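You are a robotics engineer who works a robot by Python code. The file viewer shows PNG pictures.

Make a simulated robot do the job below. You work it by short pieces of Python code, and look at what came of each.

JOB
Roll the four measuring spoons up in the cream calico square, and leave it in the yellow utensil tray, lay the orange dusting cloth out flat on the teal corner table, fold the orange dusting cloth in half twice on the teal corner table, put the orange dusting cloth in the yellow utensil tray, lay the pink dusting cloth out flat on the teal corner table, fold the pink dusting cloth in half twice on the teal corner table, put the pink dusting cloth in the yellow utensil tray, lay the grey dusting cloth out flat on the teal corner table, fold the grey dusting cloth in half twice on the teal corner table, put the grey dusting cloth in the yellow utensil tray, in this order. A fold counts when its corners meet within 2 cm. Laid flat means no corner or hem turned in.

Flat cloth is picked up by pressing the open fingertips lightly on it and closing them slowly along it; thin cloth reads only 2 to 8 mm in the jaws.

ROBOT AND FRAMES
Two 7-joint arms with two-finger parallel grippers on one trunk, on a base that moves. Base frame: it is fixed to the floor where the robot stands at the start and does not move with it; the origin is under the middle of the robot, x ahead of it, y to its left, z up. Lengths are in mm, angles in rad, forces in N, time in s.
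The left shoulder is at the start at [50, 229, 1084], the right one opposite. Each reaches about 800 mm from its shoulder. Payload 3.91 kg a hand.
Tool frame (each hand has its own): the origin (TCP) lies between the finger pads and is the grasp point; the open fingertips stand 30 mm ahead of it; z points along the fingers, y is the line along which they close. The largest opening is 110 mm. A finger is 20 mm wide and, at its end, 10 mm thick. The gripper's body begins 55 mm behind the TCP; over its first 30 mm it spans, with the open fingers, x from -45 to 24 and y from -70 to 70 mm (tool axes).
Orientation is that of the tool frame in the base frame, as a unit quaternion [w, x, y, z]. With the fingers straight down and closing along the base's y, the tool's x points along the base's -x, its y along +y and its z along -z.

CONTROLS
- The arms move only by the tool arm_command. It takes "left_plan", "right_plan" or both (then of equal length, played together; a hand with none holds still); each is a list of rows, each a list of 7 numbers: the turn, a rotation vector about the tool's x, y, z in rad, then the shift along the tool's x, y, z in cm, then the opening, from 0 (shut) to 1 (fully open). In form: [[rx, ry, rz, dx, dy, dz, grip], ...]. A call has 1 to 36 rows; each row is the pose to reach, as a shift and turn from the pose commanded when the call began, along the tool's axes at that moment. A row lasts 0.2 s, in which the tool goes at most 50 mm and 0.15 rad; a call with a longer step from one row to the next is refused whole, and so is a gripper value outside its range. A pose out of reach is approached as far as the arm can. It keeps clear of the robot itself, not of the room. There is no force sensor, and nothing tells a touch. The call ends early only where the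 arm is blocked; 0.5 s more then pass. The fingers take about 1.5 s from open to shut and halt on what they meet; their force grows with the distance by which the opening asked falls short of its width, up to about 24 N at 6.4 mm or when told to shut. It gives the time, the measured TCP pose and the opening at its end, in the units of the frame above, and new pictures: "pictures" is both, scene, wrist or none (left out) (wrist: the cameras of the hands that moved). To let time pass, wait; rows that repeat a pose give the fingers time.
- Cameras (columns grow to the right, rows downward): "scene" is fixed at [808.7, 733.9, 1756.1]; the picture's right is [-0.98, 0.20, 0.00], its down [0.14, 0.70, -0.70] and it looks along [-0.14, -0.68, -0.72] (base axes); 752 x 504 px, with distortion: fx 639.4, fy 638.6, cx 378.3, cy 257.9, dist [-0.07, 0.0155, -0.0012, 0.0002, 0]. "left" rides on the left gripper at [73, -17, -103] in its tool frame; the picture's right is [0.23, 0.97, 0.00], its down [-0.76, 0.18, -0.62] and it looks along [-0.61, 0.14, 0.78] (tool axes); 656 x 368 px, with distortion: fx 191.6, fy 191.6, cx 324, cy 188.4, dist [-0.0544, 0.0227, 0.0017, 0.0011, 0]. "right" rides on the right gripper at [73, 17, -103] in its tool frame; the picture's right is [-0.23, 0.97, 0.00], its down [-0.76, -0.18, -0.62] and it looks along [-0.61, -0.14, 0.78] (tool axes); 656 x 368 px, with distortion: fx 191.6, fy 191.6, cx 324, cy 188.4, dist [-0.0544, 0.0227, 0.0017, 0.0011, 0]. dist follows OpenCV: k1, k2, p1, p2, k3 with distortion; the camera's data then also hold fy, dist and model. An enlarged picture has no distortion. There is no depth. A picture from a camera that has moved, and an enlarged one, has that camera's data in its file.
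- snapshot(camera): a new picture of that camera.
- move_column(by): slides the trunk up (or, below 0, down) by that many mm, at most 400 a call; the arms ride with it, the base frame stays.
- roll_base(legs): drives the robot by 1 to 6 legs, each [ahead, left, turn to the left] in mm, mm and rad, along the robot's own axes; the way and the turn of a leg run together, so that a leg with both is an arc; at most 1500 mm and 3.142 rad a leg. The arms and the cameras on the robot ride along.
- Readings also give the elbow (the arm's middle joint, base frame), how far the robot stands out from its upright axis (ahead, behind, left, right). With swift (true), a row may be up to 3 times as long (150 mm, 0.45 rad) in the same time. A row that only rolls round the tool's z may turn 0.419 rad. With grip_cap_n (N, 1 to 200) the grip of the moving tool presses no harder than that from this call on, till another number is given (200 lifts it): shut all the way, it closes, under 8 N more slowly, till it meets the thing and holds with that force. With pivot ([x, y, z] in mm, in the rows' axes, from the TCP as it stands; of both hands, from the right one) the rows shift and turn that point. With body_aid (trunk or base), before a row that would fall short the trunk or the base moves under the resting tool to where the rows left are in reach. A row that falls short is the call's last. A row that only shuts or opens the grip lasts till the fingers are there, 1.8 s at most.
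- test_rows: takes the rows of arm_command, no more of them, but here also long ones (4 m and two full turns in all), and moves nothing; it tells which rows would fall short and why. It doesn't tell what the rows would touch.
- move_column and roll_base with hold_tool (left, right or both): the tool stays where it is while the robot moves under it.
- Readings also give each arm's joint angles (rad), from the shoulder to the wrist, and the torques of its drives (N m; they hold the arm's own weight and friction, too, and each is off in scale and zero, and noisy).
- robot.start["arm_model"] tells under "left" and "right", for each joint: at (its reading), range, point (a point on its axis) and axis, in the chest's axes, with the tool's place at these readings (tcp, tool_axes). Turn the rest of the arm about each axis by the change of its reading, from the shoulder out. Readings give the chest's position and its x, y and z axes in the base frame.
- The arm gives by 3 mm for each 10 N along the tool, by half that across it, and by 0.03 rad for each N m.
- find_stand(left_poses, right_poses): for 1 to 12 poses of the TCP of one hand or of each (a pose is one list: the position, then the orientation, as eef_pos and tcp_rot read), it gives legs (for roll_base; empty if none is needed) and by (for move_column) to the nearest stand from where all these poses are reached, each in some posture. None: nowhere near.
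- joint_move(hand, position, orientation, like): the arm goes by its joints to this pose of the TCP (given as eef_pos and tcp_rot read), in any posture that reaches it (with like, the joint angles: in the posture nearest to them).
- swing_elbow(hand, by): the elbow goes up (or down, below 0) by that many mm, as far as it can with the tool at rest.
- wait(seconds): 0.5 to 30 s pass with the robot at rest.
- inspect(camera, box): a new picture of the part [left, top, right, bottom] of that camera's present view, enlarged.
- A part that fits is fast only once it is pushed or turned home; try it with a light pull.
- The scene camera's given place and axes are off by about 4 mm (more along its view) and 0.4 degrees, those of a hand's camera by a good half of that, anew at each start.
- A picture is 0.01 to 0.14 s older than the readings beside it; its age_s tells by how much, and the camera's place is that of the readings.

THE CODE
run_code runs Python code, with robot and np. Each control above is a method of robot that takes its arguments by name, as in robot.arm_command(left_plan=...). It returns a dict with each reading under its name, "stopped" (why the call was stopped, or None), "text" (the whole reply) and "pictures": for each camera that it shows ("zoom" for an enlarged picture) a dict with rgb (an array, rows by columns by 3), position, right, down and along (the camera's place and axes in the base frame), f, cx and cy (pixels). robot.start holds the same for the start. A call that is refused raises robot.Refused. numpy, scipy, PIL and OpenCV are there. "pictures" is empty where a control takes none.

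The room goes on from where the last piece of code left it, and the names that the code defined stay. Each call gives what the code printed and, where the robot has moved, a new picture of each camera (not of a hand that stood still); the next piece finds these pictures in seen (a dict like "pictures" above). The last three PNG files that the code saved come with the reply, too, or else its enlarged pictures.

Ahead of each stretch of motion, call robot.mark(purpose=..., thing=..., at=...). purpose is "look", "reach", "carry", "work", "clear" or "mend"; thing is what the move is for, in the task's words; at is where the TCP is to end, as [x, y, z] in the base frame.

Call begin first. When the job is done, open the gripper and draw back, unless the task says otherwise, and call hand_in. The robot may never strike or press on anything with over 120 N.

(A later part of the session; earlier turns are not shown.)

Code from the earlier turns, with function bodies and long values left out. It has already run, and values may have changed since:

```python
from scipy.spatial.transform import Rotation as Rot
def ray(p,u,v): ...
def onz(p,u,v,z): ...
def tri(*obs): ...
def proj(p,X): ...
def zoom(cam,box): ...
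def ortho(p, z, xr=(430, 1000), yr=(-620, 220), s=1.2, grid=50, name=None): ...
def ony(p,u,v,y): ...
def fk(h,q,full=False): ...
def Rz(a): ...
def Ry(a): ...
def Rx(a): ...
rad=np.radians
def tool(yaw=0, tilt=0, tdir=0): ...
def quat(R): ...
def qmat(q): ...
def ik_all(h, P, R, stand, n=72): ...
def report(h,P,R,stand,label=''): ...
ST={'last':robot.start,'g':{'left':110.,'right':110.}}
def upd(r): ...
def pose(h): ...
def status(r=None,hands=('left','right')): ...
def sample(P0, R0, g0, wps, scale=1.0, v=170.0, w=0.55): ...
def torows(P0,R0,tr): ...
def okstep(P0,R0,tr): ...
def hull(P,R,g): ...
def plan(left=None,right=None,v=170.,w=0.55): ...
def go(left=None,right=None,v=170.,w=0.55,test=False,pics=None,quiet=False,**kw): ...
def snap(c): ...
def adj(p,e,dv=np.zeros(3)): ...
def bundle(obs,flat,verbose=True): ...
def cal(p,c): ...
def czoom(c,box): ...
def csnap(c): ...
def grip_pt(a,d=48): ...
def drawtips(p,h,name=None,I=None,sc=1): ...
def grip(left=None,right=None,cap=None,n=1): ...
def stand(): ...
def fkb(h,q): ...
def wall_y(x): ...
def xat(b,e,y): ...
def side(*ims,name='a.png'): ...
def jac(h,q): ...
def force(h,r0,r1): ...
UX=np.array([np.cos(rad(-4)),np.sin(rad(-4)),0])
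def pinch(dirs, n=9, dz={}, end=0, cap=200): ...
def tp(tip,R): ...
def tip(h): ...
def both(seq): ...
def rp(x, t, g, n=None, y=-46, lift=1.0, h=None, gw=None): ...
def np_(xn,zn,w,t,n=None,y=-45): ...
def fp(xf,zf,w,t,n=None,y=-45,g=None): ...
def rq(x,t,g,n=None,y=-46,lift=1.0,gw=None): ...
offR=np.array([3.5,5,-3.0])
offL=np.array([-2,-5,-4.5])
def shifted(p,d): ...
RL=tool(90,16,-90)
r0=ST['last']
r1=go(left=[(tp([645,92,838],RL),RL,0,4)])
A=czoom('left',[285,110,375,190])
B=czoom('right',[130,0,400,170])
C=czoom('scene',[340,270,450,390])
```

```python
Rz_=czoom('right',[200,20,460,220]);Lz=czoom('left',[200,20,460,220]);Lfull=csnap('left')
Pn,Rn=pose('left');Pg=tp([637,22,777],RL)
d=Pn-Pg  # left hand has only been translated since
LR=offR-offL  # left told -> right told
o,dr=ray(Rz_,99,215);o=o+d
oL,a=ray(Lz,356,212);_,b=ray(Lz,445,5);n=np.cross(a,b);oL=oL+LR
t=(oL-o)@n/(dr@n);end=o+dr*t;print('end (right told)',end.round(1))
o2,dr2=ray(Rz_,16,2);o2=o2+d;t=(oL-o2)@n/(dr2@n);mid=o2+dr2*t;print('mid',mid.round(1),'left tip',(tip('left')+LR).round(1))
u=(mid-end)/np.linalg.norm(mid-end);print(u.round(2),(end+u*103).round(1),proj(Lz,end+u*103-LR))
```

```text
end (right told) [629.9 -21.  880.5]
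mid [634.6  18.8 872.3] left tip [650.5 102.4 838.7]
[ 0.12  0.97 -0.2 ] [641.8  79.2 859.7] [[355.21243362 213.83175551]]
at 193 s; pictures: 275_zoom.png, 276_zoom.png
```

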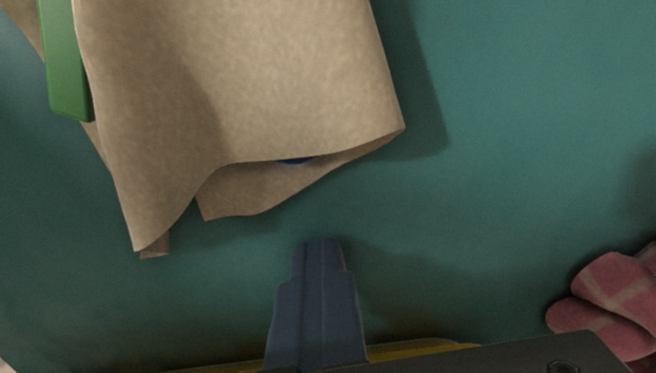

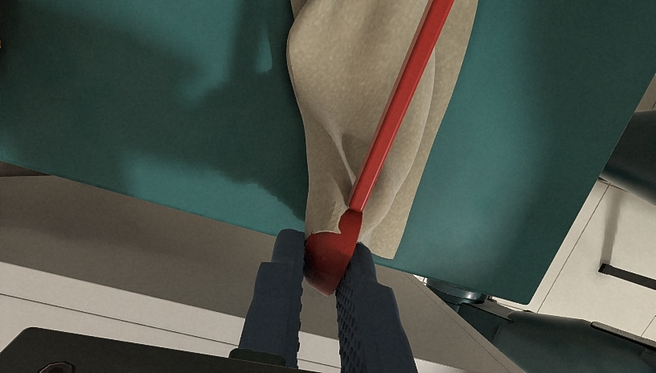

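```python
RR=tool(-97,34,83)
wp=[([655,-125,870],tool(-92,10,83),30,3),(tp([631,-25,915],RR),RR,40,5),(tp([634,14,866],RR),RR,40,4)]
go(right=wp,test=True)
go(right=wp)
side(czoom('right',[200,20,460,220])['rgb'],czoom('left',[200,0,460,200])['rgb'])
```

```text
right rows 12 min tip z 787 body z 870 max x 735 y -194..27
every row is in reach
t 196.2 stopped: None
  right [632.2, -1.8, 890.8] z [ 0.07  0.55 -0.83] x [0.1  0.82 0.56] w 40.0 elb [ 457. -348. 1125.] q [ 1.77  0.73 -1.94  1.86 -1.18  0.78 -0.56]
at 196 s; pictures: scene, right, a.png
```

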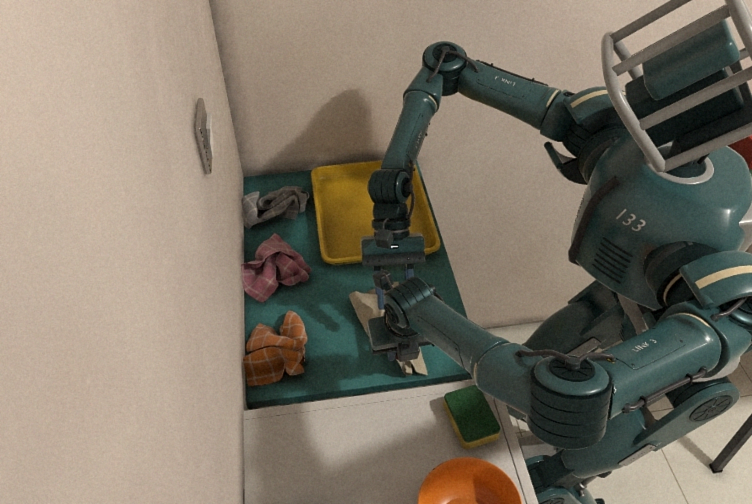

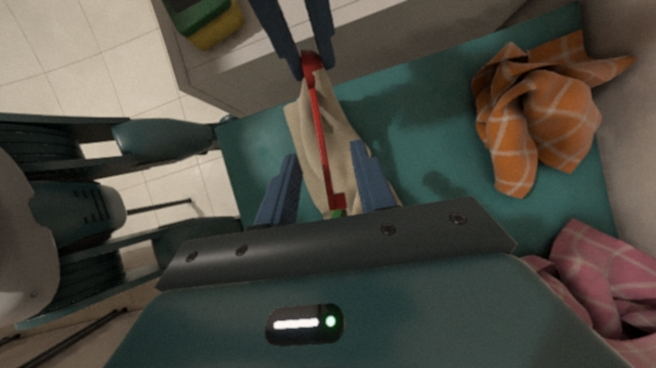

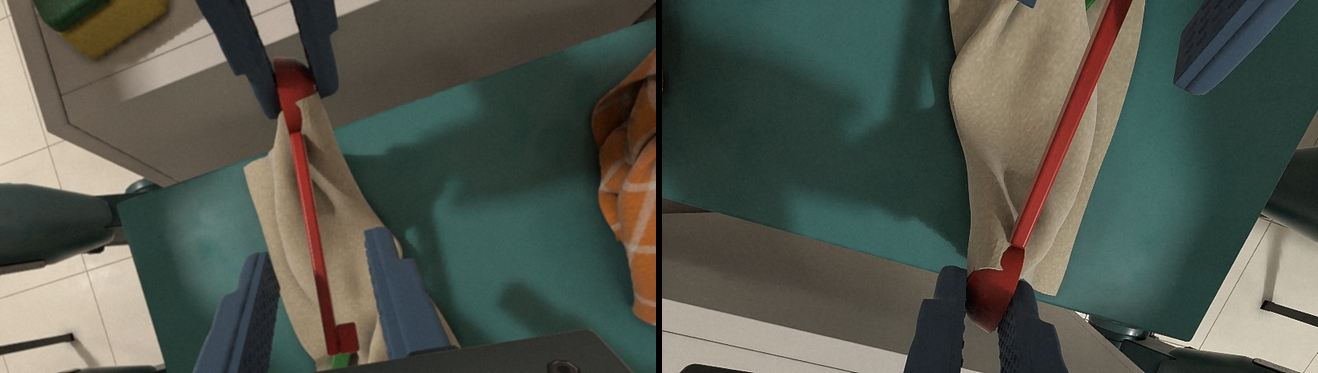

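```python
go(right=[(tp([634.5,20,864],RR),RR,20,3)],quiet=True)
grip(right=0,cap=200)
if ST['last']['right_width']>3:
    grip(left=44)
    go(left=[(tp([640,112,895],RL),RL,44,4)])
side(czoom('right',[220,10,420,170])['rgb'],czoom('left',[200,0,460,200])['rgb'])
```

```text
widths 15.9 0.0 None
at 198 s; pictures: scene, right, a.png
```

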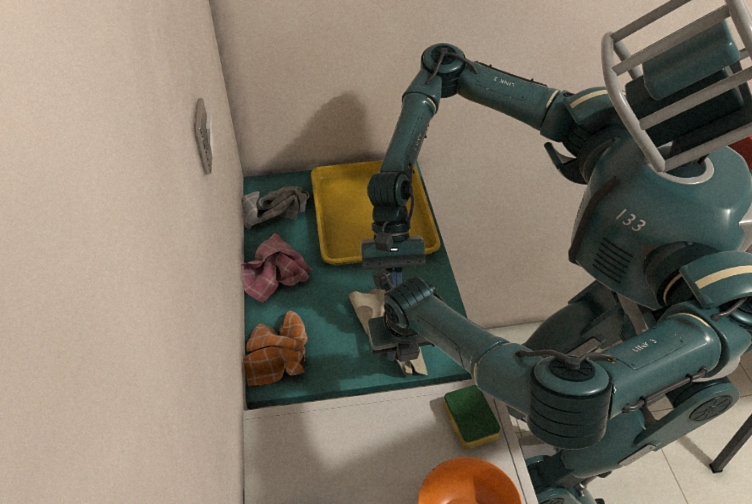

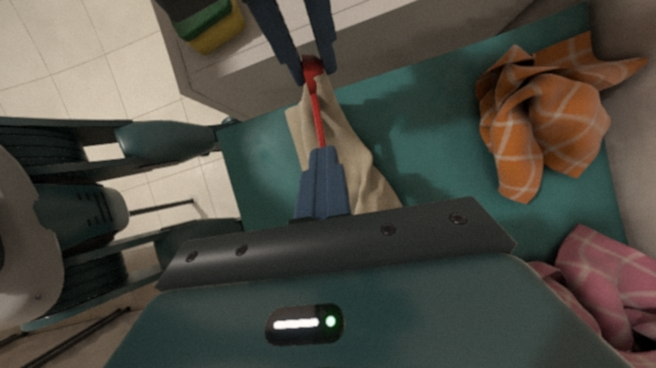

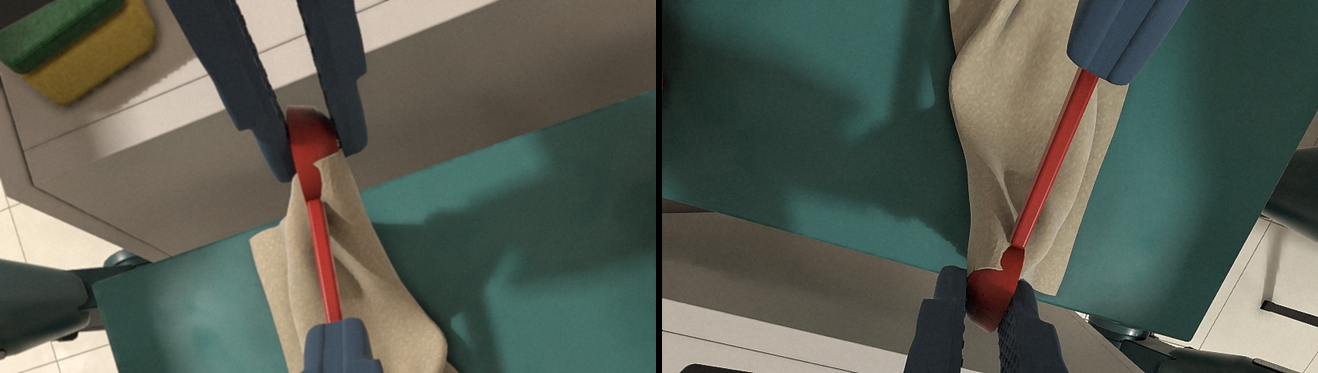

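```python
Rz2=czoom('right',[220,10,420,170]);Lz2=shifted(czoom('left',[200,0,460,200]),LR)
nk=tri((Rz2,316,200),(Lz2,356,247));print('neck',nk)
# the earlier right view (before the 6 mm shift) saw the handle's end at (342,353)
Rz3=czoom('right',[200,20,460,220]);Rz3=shifted(Rz3,np.array([632.2,-1.8,890.8])-pose('right')[0])
o,dr=ray(Rz3,337,353)
for t in np.arange(90,200,10):
    X=o+dr*t;print(t,X.round(),np.linalg.norm(X-nk[0]).round(1),proj(Lz2,X).round())
```

```text
neck (array([639.77603758,  78.68489773, 849.14917894]), [0.2, 0.2])
90 [637. -14. 930.] 123.5 [[  965. -1006.]]
100 [635. -16. 921.] 118.6 [[ 803. -695.]]
110 [634. -18. 911.] 114.5 [[ 710. -516.]]
120 [632. -19. 901.] 111.1 [[ 649. -399.]]
130 [631. -21. 891.] 108.5 [[ 606. -318.]]
140 [630. -23. 882.] 106.8 [[ 574. -257.]]
150 [628. -24. 872.] 106.0 [[ 550. -210.]]
160 [627. -26. 862.] 106.2 [[ 531. -173.]]
170 [626. -28. 852.] 107.3 [[ 515. -143.]]
180 [624. -29. 842.] 109.3 [[ 502. -118.]]
190 [623. -31. 833.] 112.1 [[491. -97.]]
at 198 s; pictures: 288_zoom.png, 289_zoom.png, 290_zoom.png
```

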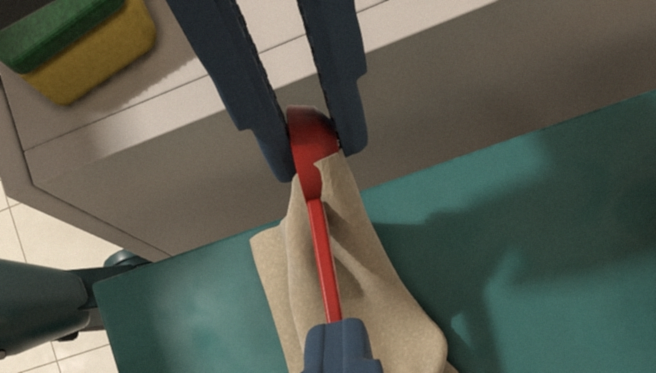

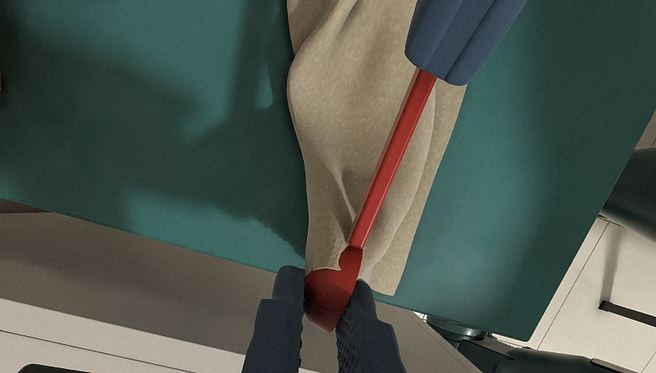

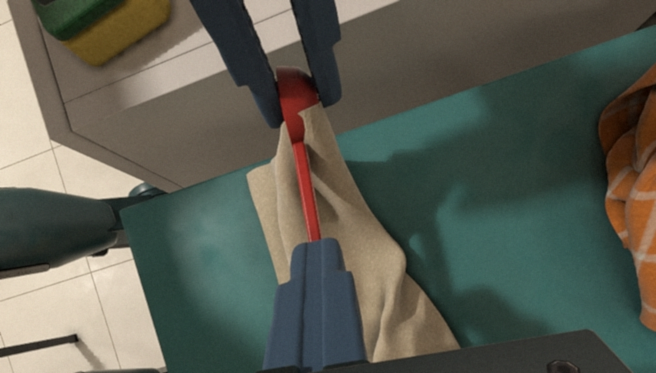

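```python
go(right=[(tp([633.5,21,862],RR),RR,26,2),(tp([633,26,839],RR),RR,24,3)],quiet=True)
grip(right=0,cap=200)
if ST['last']['right_width']>3:
    grip(left=44)
    go(left=[(tp([640,115,895],RL),RL,44,4)])
side(czoom('right',[220,10,420,170])['rgb'],czoom('left',[200,0,460,200])['rgb'])
```

```text
widths 16.1 5.3 None
widths 43.9 5.3 None
t 202.6 stopped: None
  left [640.4, 123.6, 924.2] z [-0.   -0.28 -0.96] x [-0.   -0.96  0.28] w 43.9 elb [ 512.  439. 1178.] q [ 1.94  0.52 -1.97  1.76 -1.17  1.06 -0.44]
at 203 s; pictures: scene, right, left, a.png
```

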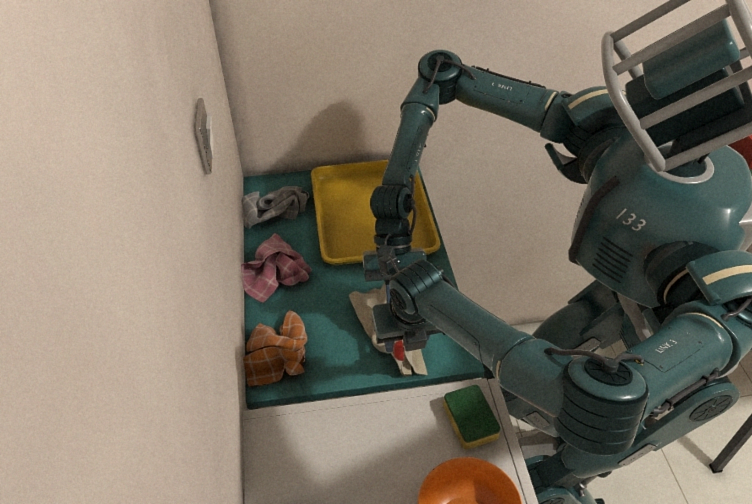

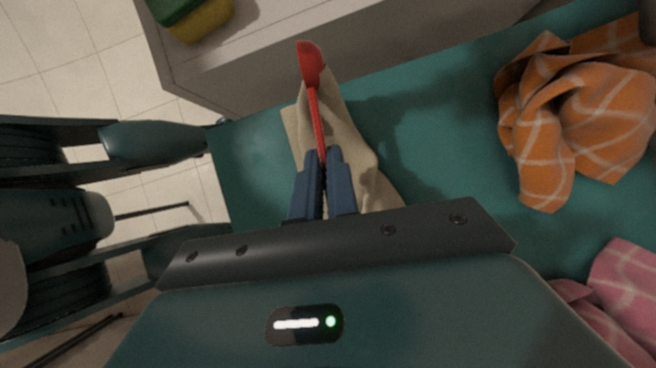

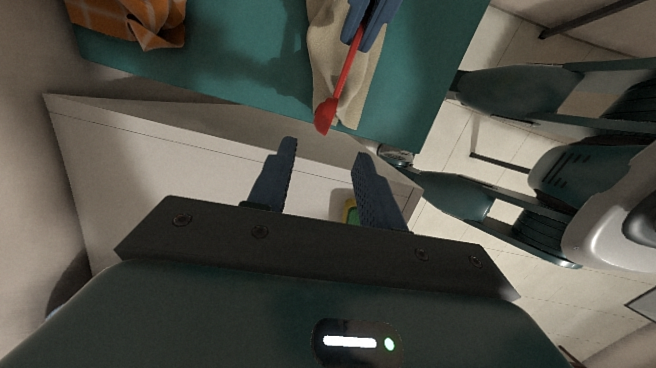

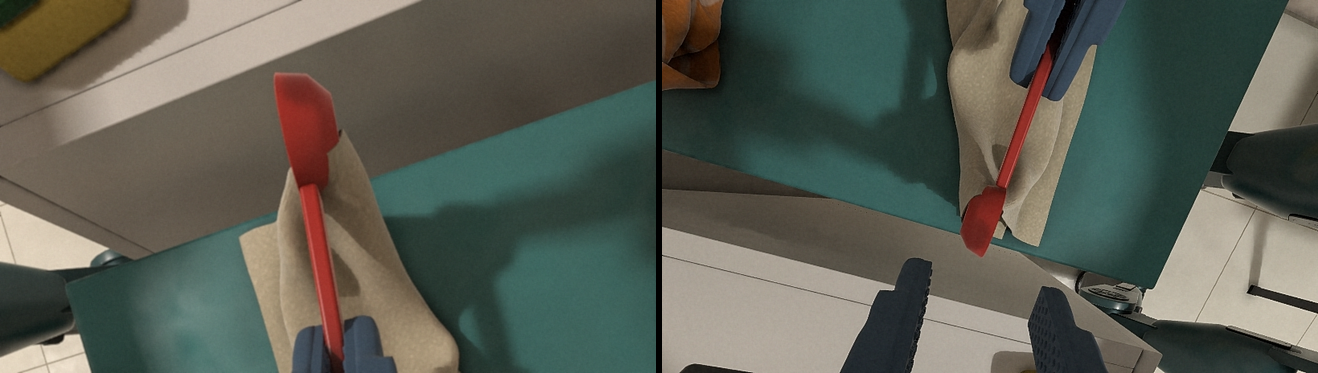

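```python
def rot_about(R,axis,deg): return Rot.from_rotvec(np.array(axis,float)/np.linalg.norm(axis)*rad(deg)).as_matrix()@R
R1=rot_about(RR,[0,-1,0],35);R2=rot_about(RR,[0,-1,0],68)
wp=[(tp([650,-5,845],R1),R1,0,5),(tp([665,-35,850],R2),R2,0,5)]
go(right=wp,test=True)
go(right=wp)
side(czoom('right',[220,10,420,170])['rgb'],czoom('left',[200,0,460,200])['rgb'])
```

```text
right rows 10 min tip z 832 body z 793 max x 695 y -169..35
every row is in reach
t 205.4 stopped: None
  right [641.0, -52.2, 857.2] z [ 0.79  0.56 -0.25] x [-0.48  0.82  0.3 ] w 5.3 elb [ 277. -368.  873.] q [ 0.21  0.83 -0.65  2.17 -2.84  0.45 -0.76]
at 206 s; pictures: scene, right, a.png
```

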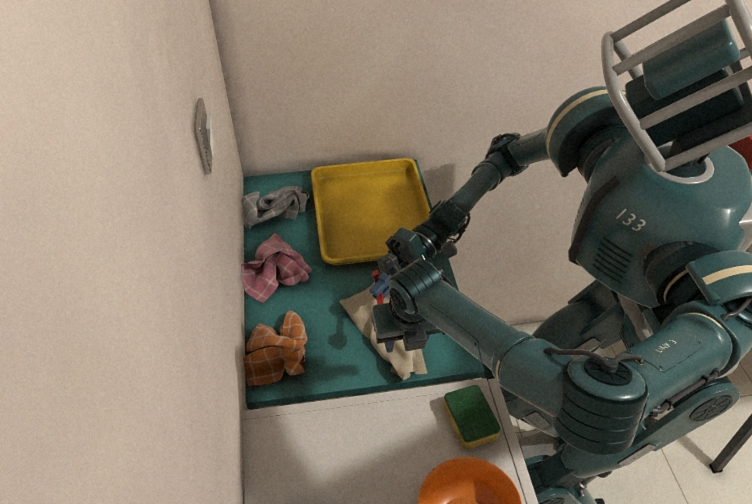

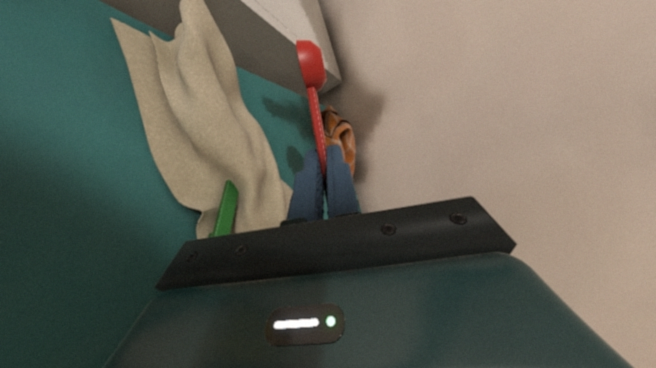

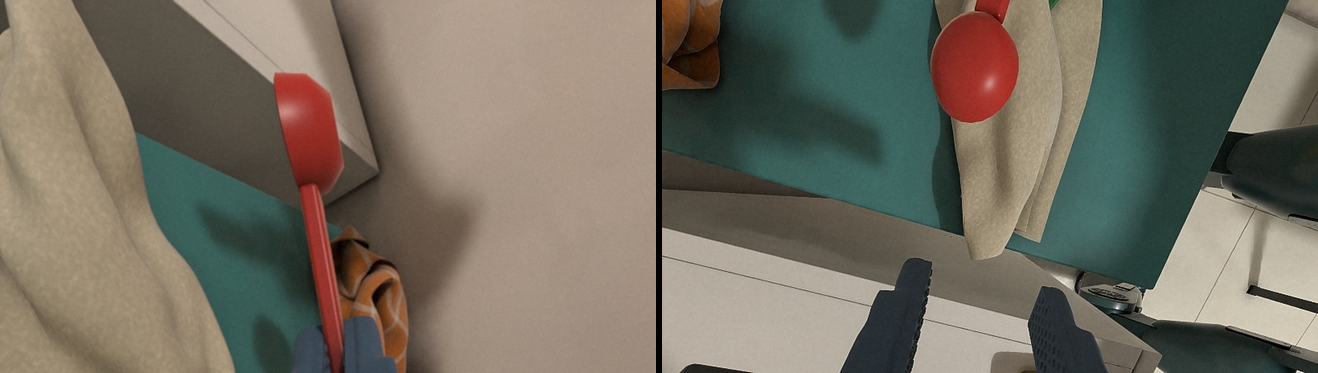

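```python
R3=rot_about(RR,[0,-1,0],15);R4=rot_about(RR,[0,-1,0],-22)
wp=[(tp([650,-130,875],R3),R3,0,8),(tp([630,-320,850],R4),R4,0,7),(tp([625,-335,785],R4),R4,0,4)]
go(right=wp,test=True)
robot.mark(purpose='mend',thing='red measuring spoon',at=[635,-350,808])
go(right=wp,left=[([560,150,960],tool(86),60,10)])
side(czoom('right',[200,0,460,200])['rgb'],czoom('scene',[300,150,450,280])['rgb'])
```

```text
right rows 19 min tip z 776 body z 799 max x 741 y -469..-29
every row is in reach
t 210.6 stopped: None
  left [559.6, 149.6, 960.3] z [ 0.  0. -1.] x [-0.07 -1.   -0.  ] w 60.0 elb [ 490.  429. 1234.] q [ 2.15  0.48 -1.99  2.01 -1.14  1.26 -0.25]
  right [630.5, -350.7, 809.0] z [-0.24  0.56 -0.79] x [0.3  0.82 0.48] w 5.3 elb [ 384. -395.  989.] q [ 0.99  0.95 -0.93  0.94 -1.35  1.83 -1.42]
at 211 s; pictures: scene, right, left, a.png
```

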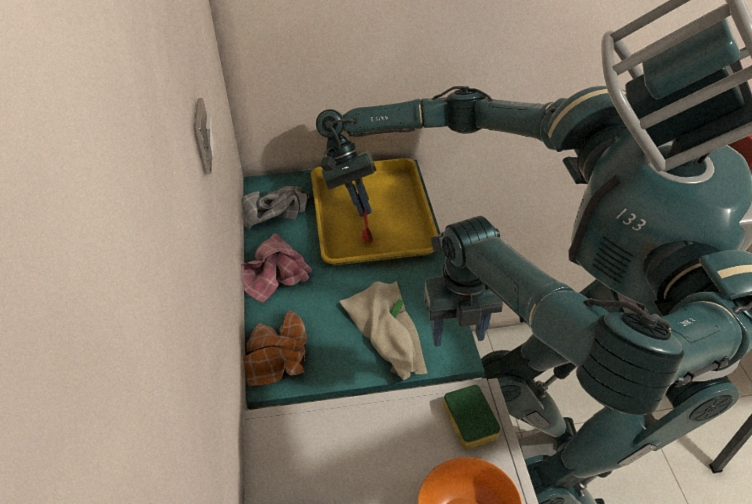

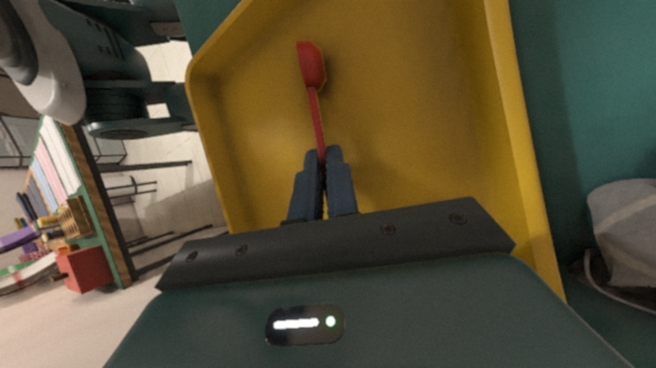

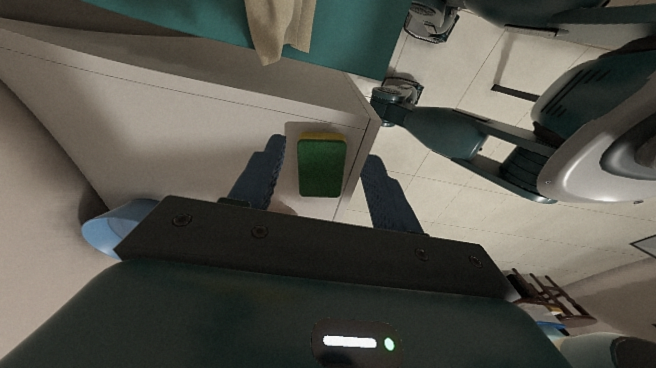

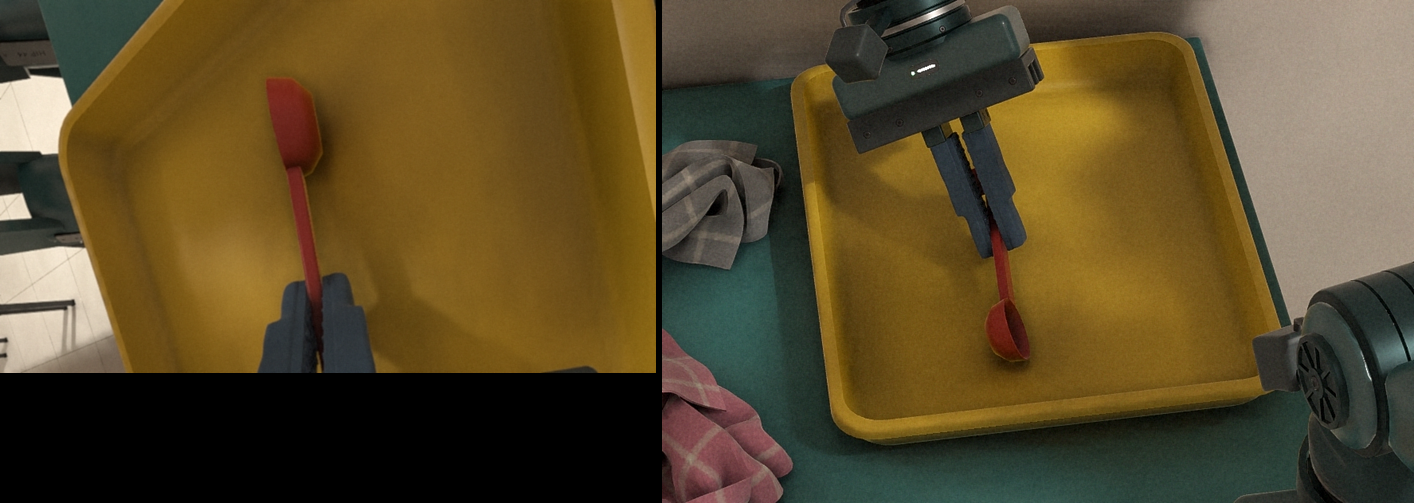

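```python
grip(right=36)
wp=[(tp([632,-365,835],R4),R4,36,3),([640,-250,900],tool(-94,10,90),36,5),([630,-130,890],tool(-94),36,4)]
robot.mark(purpose='mend',thing='green measuring spoon',at=[630,-130,890])
go(right=wp)
HS=czoom('scene',[325,265,455,390]);HR=csnap('right')
side(ortho(shifted(HS,offR),778,xr=(540,760),yr=(-170,130),s=2.2,grid=25),ortho(HR,778,xr=(540,760),yr=(-170,130),s=2.2,grid=25))
H1=czoom('right',[200,0,460,180]);side(H1['rgb'],HS['rgb'],name='b.png')
```

```text
widths 60.0 36.1 None
t 214.2 stopped: None
  right [631.1, -129.8, 889.6] z [ 0. -0. -1.] x [ 0.07  1.   -0.  ] w 36.1 elb [ 443. -356. 1015.] q [ 1.24  0.76 -1.16  1.82 -1.76  1.8  -0.55]
at 214 s; pictures: scene, right, a.png, b.png
```

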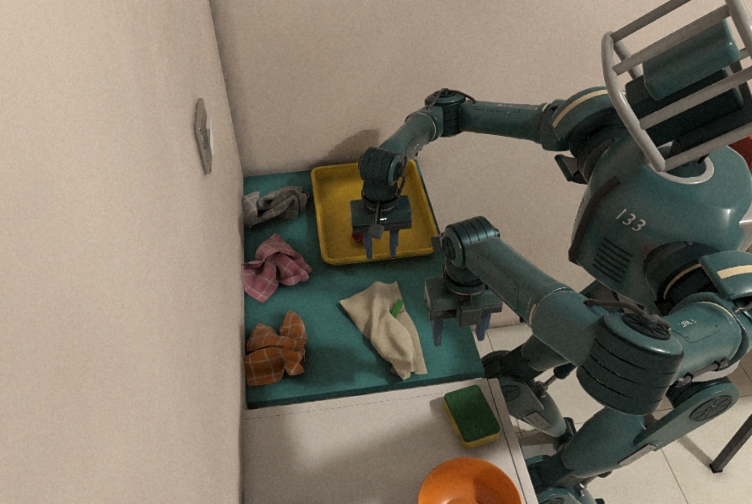

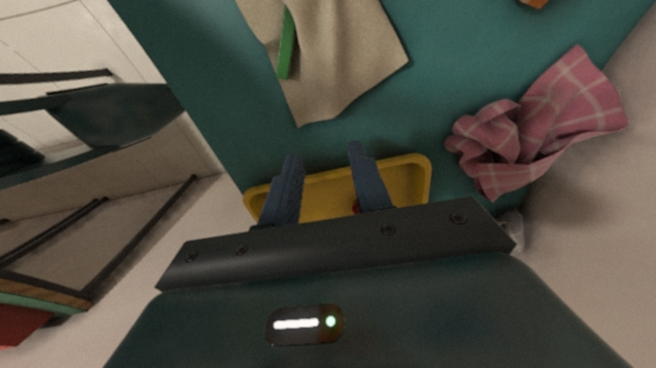

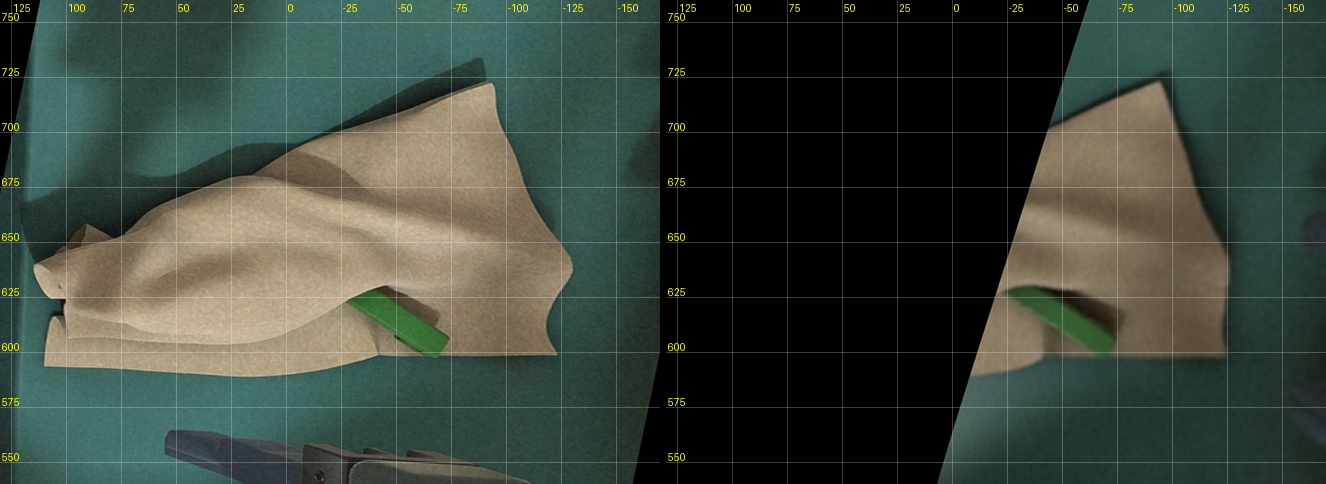

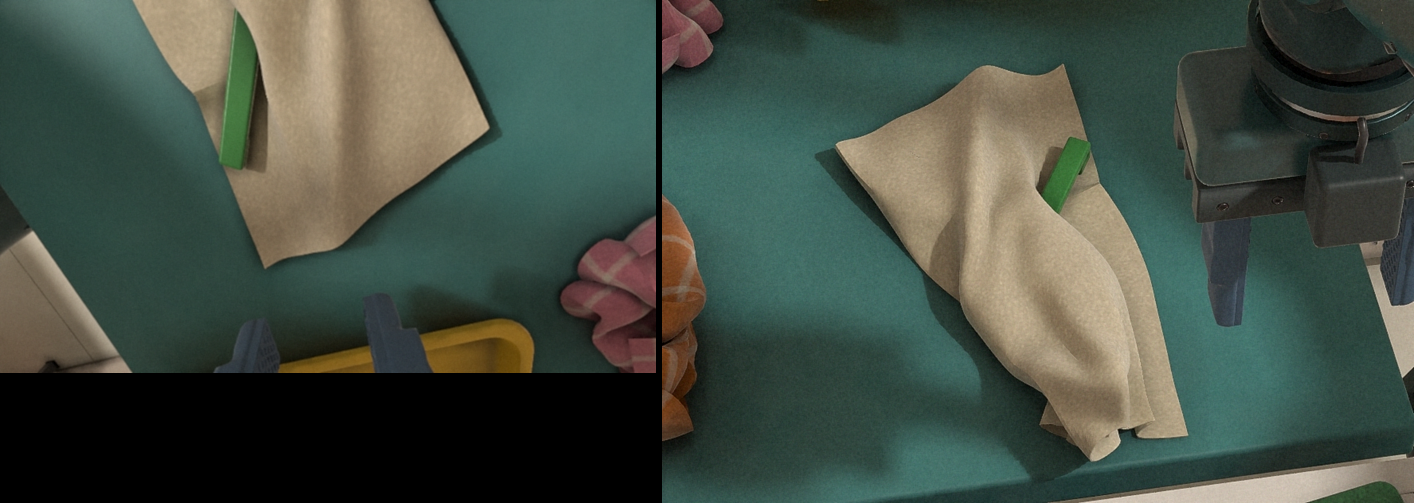

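```python
Lw=[([589,67,835],tool(0),44,14)]
Rw=[([598,-103,835],tool(0),36,14)]
go(left=Lw,right=Rw,test=True)
robot.mark(purpose='mend',thing='cream calico square, tail corners',at=[598,-103,835])
go(left=Lw,right=Rw)
HL=czoom('left',[200,40,460,220]);HR=czoom('right',[200,40,460,220])
side(HL['rgb'],HR['rgb'])
side(ortho(csnap('left'),764,xr=(560,680),yr=(0,130),s=4,grid=25),ortho(csnap('right'),766,xr=(560,680),yr=(-160,-30),s=4,grid=25),name='b.png')
```

```text
left rows 16 min tip z 805 body z 890 max x 655 y -3..200
right rows 16 min tip z 805 body z 890 max x 704 y -197..-20
every row is in reach
t 217.8 stopped: None
  left [588.7, 66.7, 834.6] z [ 0.  0. -1.] x [-1.    0.01  0.  ] w 44.6 elb [ 549.  342. 1137.] q [ 1.77  0.2  -1.98  1.72 -1.43  1.18 -1.65]
  right [597.8, -102.8, 834.9] z [ 0.  0. -1.] x [-1.  0.  0.] w 36.1 elb [ 438. -357. 1006.] q [ 1.2   0.77 -1.32  1.93 -1.82  1.65 -2.07]
at 218 s; pictures: scene, right, left, a.png, b.png
```

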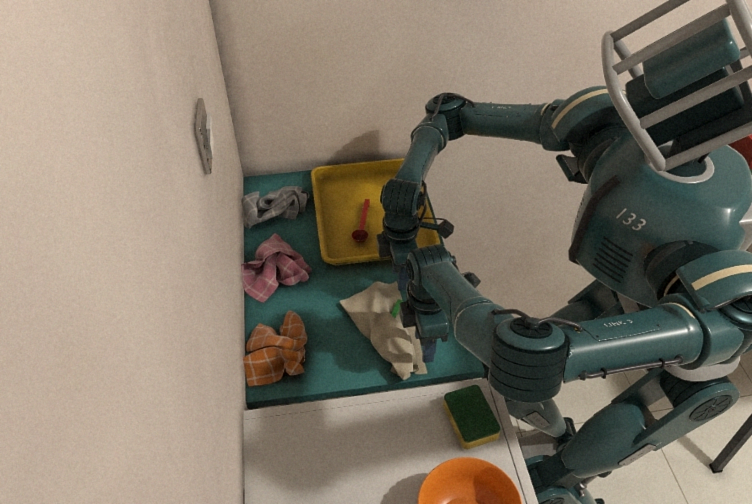

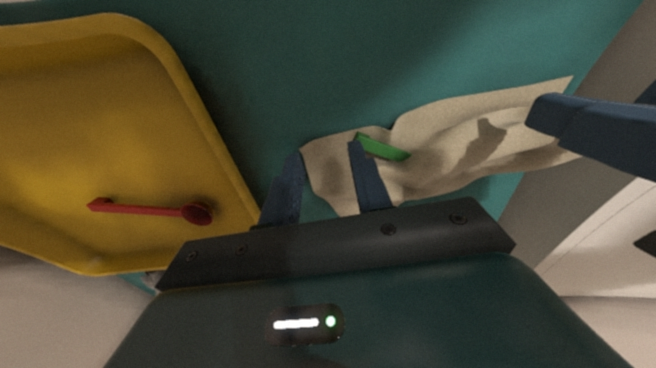

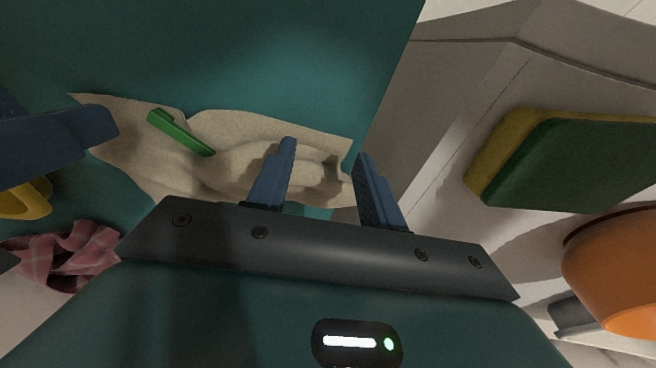

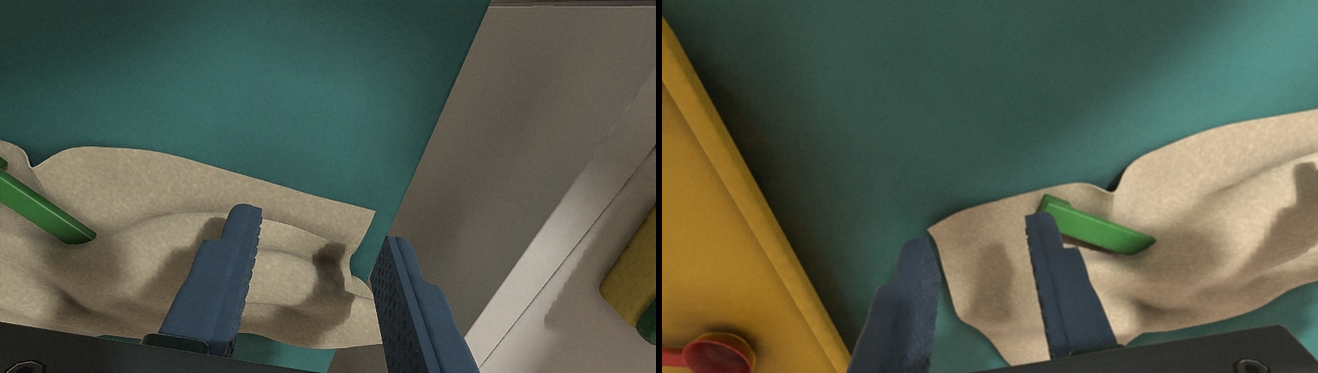

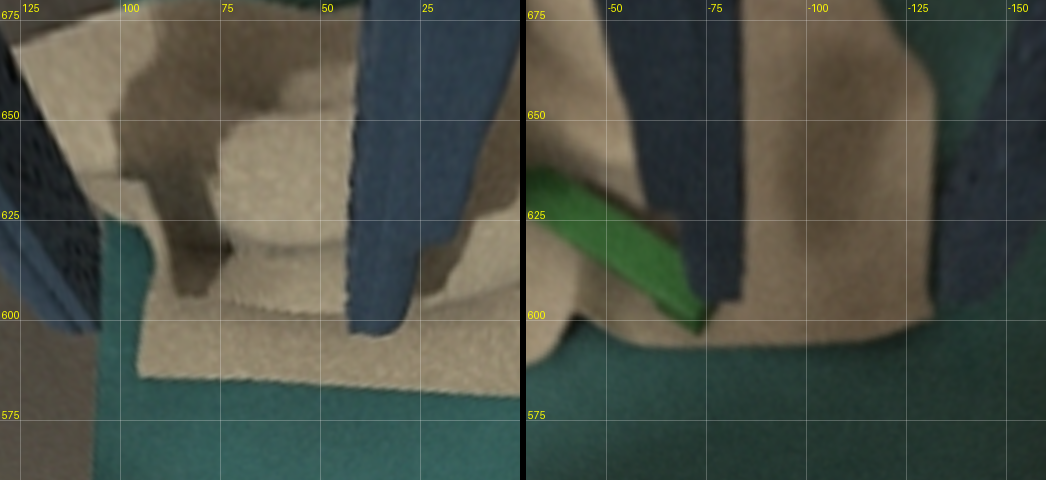

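```python
go(left=[([589,66,801],None,40,3),([589,66,788.5],None,40,3)],right=[([599,-105,802],None,34,3),([599,-105,790],None,34,3)])
pinch({'left':UX*0,'right':UX*0},n=9)
side(czoom('left',[200,40,460,220])['rgb'],czoom('right',[200,40,460,220])['rgb'])
```

```text
SHORT ['right'] time: 219.3
left_eef_pos: [588.5, 65.5, 792.8]
left_tcp_rot: [0.004, 0.002, 1.0, -0.003]
left_width: 39.3
left_joint angles: [1.682, 0.173, -2.035, 1.684, -1.508, 1.114, -1.632]
left_joint torques: [14.49, -0.08, 6.0, -0.66, -0.05, -0.12, 0.02]
left_elbow: [552.8, 335.3, 1110.9]
right_eef_pos: [599.4, -104.1, 804.5]
right_tcp_rot: [0.009, -0.001, 1.0, 0.013]
right_width: 34.0
right_joint angles: [1.143, 0.784, -1.344, 1.908, -1.88, 1.559, -2.1]
right_joint torques: [1.14, 2.23, -3.56, -1.59, -0.47, 0.15, 0.04]
right_elbow: [431.0, -358.9, 992.9]
left joints allow a turn about the tool's z of: [1.222, -4.712]
right joints allow a turn about the tool's z of: [5.236, -0.873]
trunk travel left (down, up): [-304.0, 199.0]
robot x, y, heading: [182.3, 83.0, -0.039]
stands out: [460.0, 300.0, 330.0, 500.0]
chest position: [182.5, 85.9, 1086.1]
chest axes: [[0.9991, -0.0417, 0.0031], [0.0417, 0.9991, -0.0007], [-0.0031, 0.0009, 1.0]]
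t 219.3 stopped: short
  left [588.5, 65.5, 792.8] z [ 0.01 -0.01 -1.  ] x [-1.    0.   -0.01] w 39.3 elb [ 553.  335. 1111.] q [ 1.68  0.17 -2.04  1.68 -1.51  1.11 -1.63]
  right [599.4, -104.1, 804.5] z [ 0.02  0.03 -1.  ] x [-1.   -0.   -0.02] w 34.0 elb [ 431. -359.  993.] q [ 1.14  0.78 -1.34  1.91 -1.88  1.56 -2.1 ]
t 228.0 stopped: None
  left [590.0, 65.3, 792.8] z [ 0.01 -0.01 -1.  ] x [-1.   -0.   -0.01] w 1.8 elb [ 553.  336. 1111.] q [ 1.68  0.18 -2.03  1.68 -1.51  1.12 -1.63]
  right [599.2, -105.5, 794.6] z [ 0.01  0.   -1.  ] x [-1.   -0.   -0.01] w 0.0 elb [ 432. -357.  990.] q [ 1.14  0.77 -1.36  1.9  -1.9   1.56 -2.09]
at 228 s; pictures: scene, right, left, a.png
```

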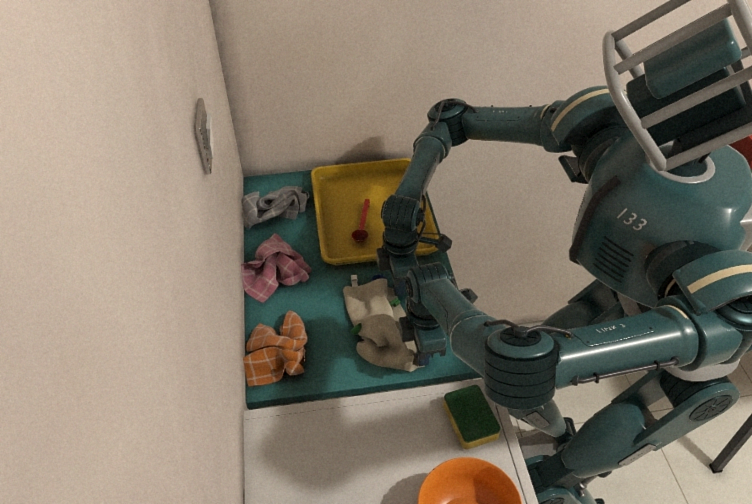

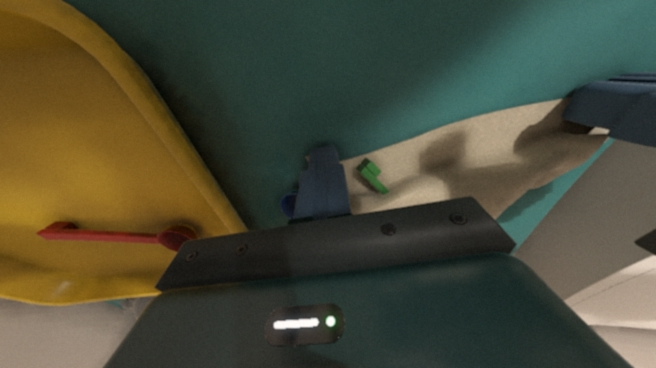

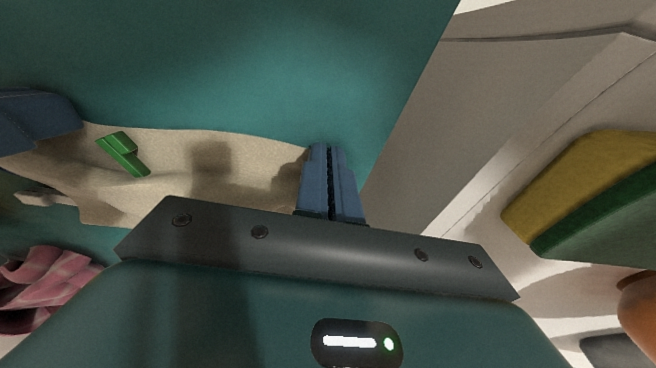

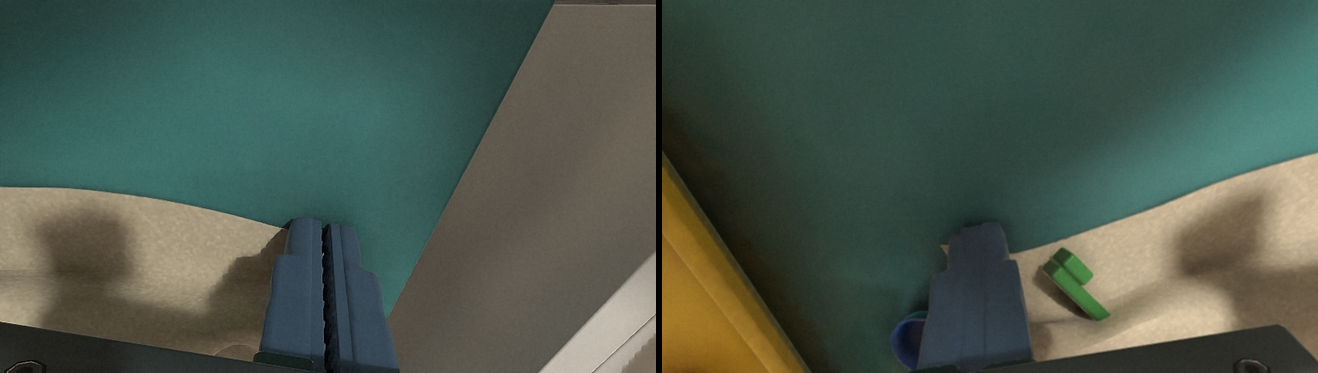

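```python
go(right=[([599,-106,830],None,10,3),([600,-130,890],tool(-30),40,5)])
HS=czoom('scene',[325,260,455,385]);HR=csnap('right')
side(czoom('right',[200,20,520,230])['rgb'],HS['rgb'],name='b.png')
```

```text
t 230.6 stopped: None
  right [600.0, -129.5, 886.2] z [-0.01 -0.01 -1.  ] x [-0.86  0.5   0.  ] w 40.5 elb [ 431. -370. 1025.] q [ 1.26  0.83 -1.23  1.94 -1.72  1.76 -1.59]
at 231 s; pictures: scene, right, b.png
```

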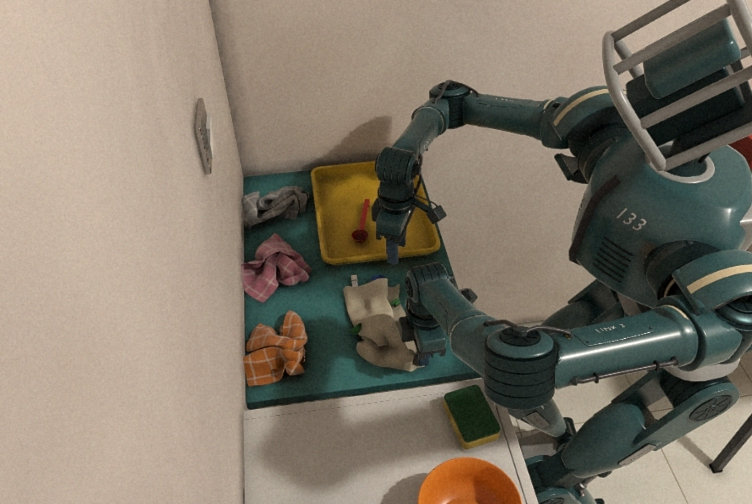

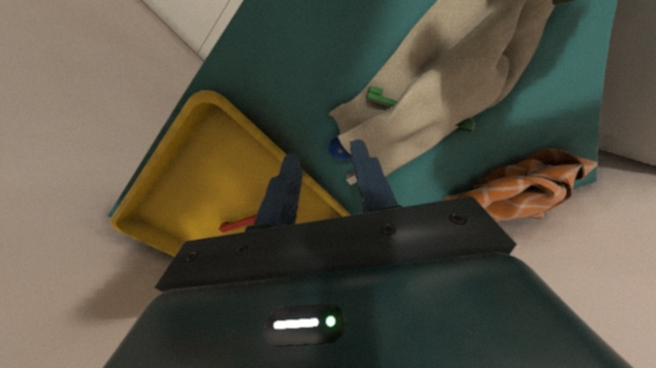

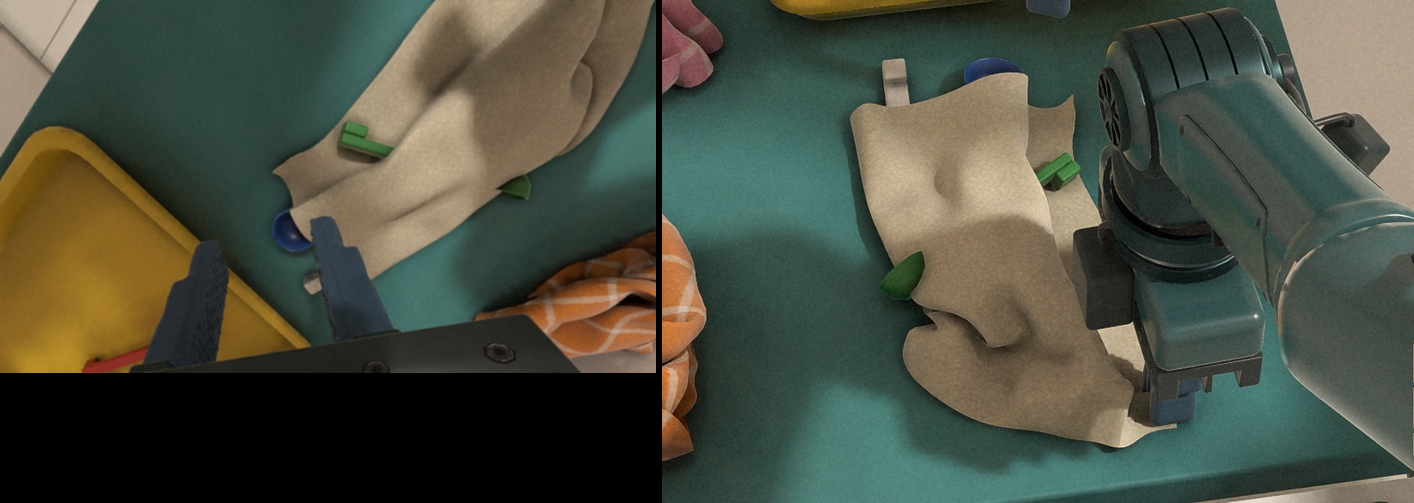

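```python
Hr=czoom('right',[200,20,520,230]);S=shifted(HS,offR)
gb=tri((Hr,516,186),(S,241,277));ge=tri((Hr,345,140),(S,408,163));print(gb,ge)
TLp=tip('left');RL=tool(0,22,0)
RG=tool(-149)
Lw=[(tp([582,68,771],RL),RL,0,14)]
Rw=[([660,-80,880],tool(-95),44,8),([gb[0][0]+2,gb[0][1],845],RG,44,8)]
go(left=Lw,right=Rw,test=True)
go(left=Lw,right=Rw)
H1=czoom('right',[230,50,430,200]);HS2=czoom('scene',[325,280,415,360])
side(H1['rgb'],HS2['rgb'])
```

```text
(array([702.38957315, -14.0733721 , 780.67060398]), [0.0, 0.0]) (array([607.65202217, -76.05923138, 772.14450205]), [1.8, 1.8])
left rows 20 min tip z 763 body z 841 max x 634 y -4..138
right rows 20 min tip z 815 body z 900 max x 804 y -210..68
every row is in reach
t 235.0 stopped: None
  left [570.3, 69.2, 794.8] z [ 0.37  0.   -0.93] x [-0.93  0.   -0.37] w 1.8 elb [ 550.  311. 1141.] q [ 1.79  0.09 -2.16  1.97 -1.98  1.12 -1.08]
  right [705.3, -14.8, 843.6] z [-0.    0.01 -1.  ] x [ 0.86  0.51 -0.  ] w 43.7 elb [ 507. -237.  990.] q [ 1.23  0.32 -1.2   1.36 -1.94  1.74  0.36]
at 235 s; pictures: scene, right, left, a.png
```

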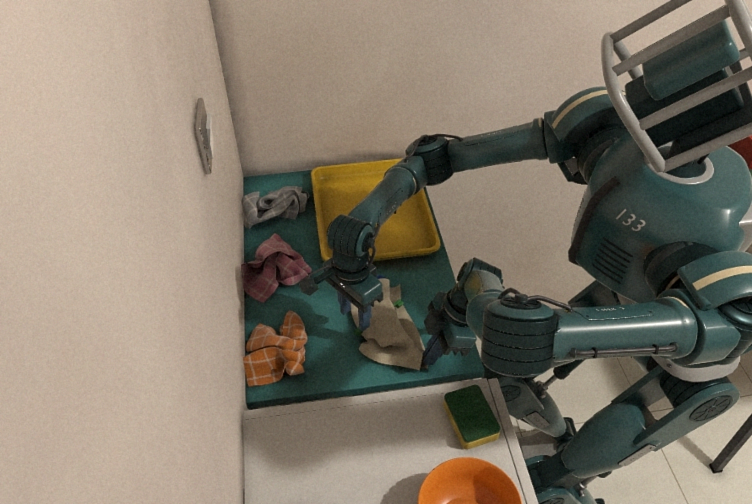

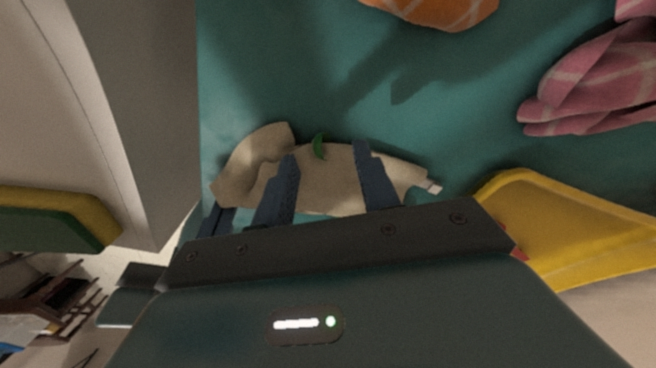

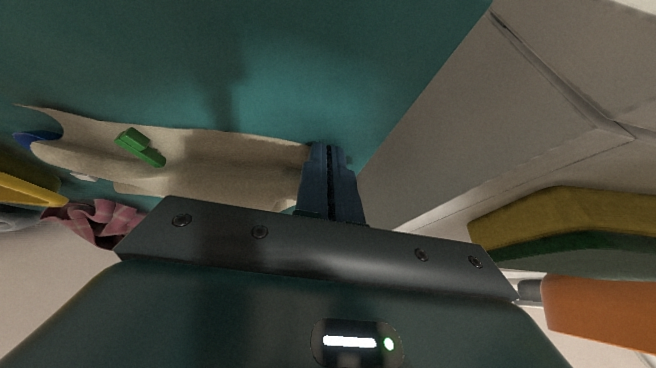

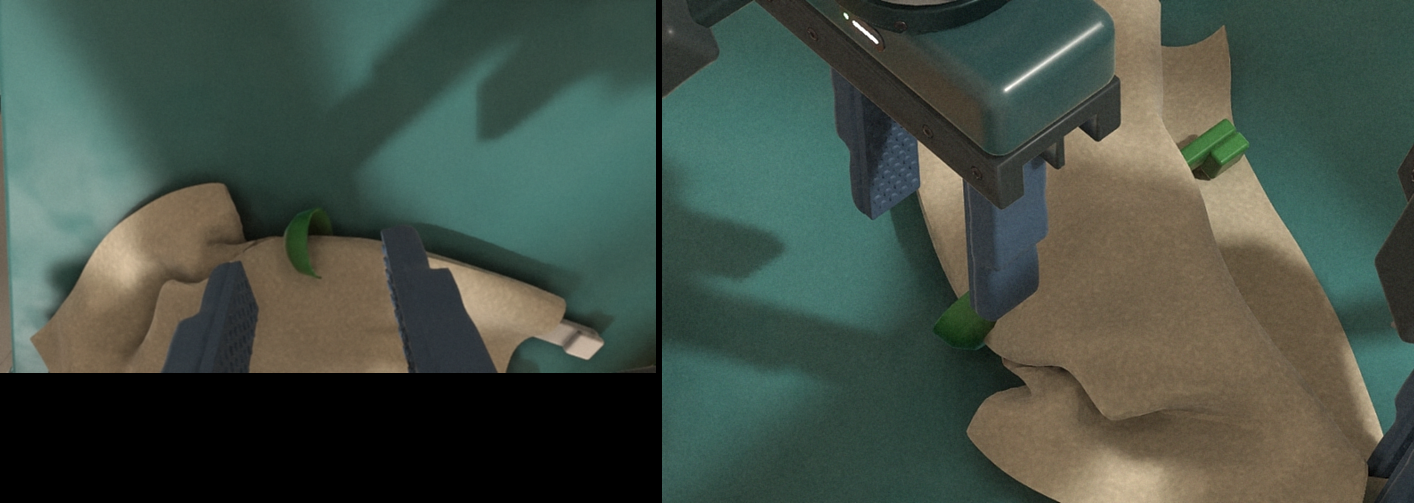

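```python
S2=shifted(HS2,offR)
print('tip',tri((H1,316,209),(S2,272,327)))
print('top',tri((H1,320,277),(S2,306,293)))
for uv in((316,209),(331,230),(286,236),(300,240),(340,236),(255,240)): print(uv,onz(H1,*uv,776).round(1))
ortho(csnap('right'),777,xr=(660,750),yr=(-60,30),s=6,grid=10,name='a.png')
```

```text
tip (array([709.58428074, -11.04470769, 775.90144012]), [0.9, 0.9])
top (array([694.22304627, -16.37164436, 789.02478691]), [4.6, 4.6])
(316, 209) [710.6 -10.6 776. ]
(331, 230) [704.2 -18.9 776. ]
(286, 236) [696.2  -2.7 776. ]
(300, 240) [696.3  -8.5 776. ]
(340, 236) [702.9 -23.2 776. ]
(255, 240) [690.6   8.8 776. ]
at 235 s; pictures: a.png
```

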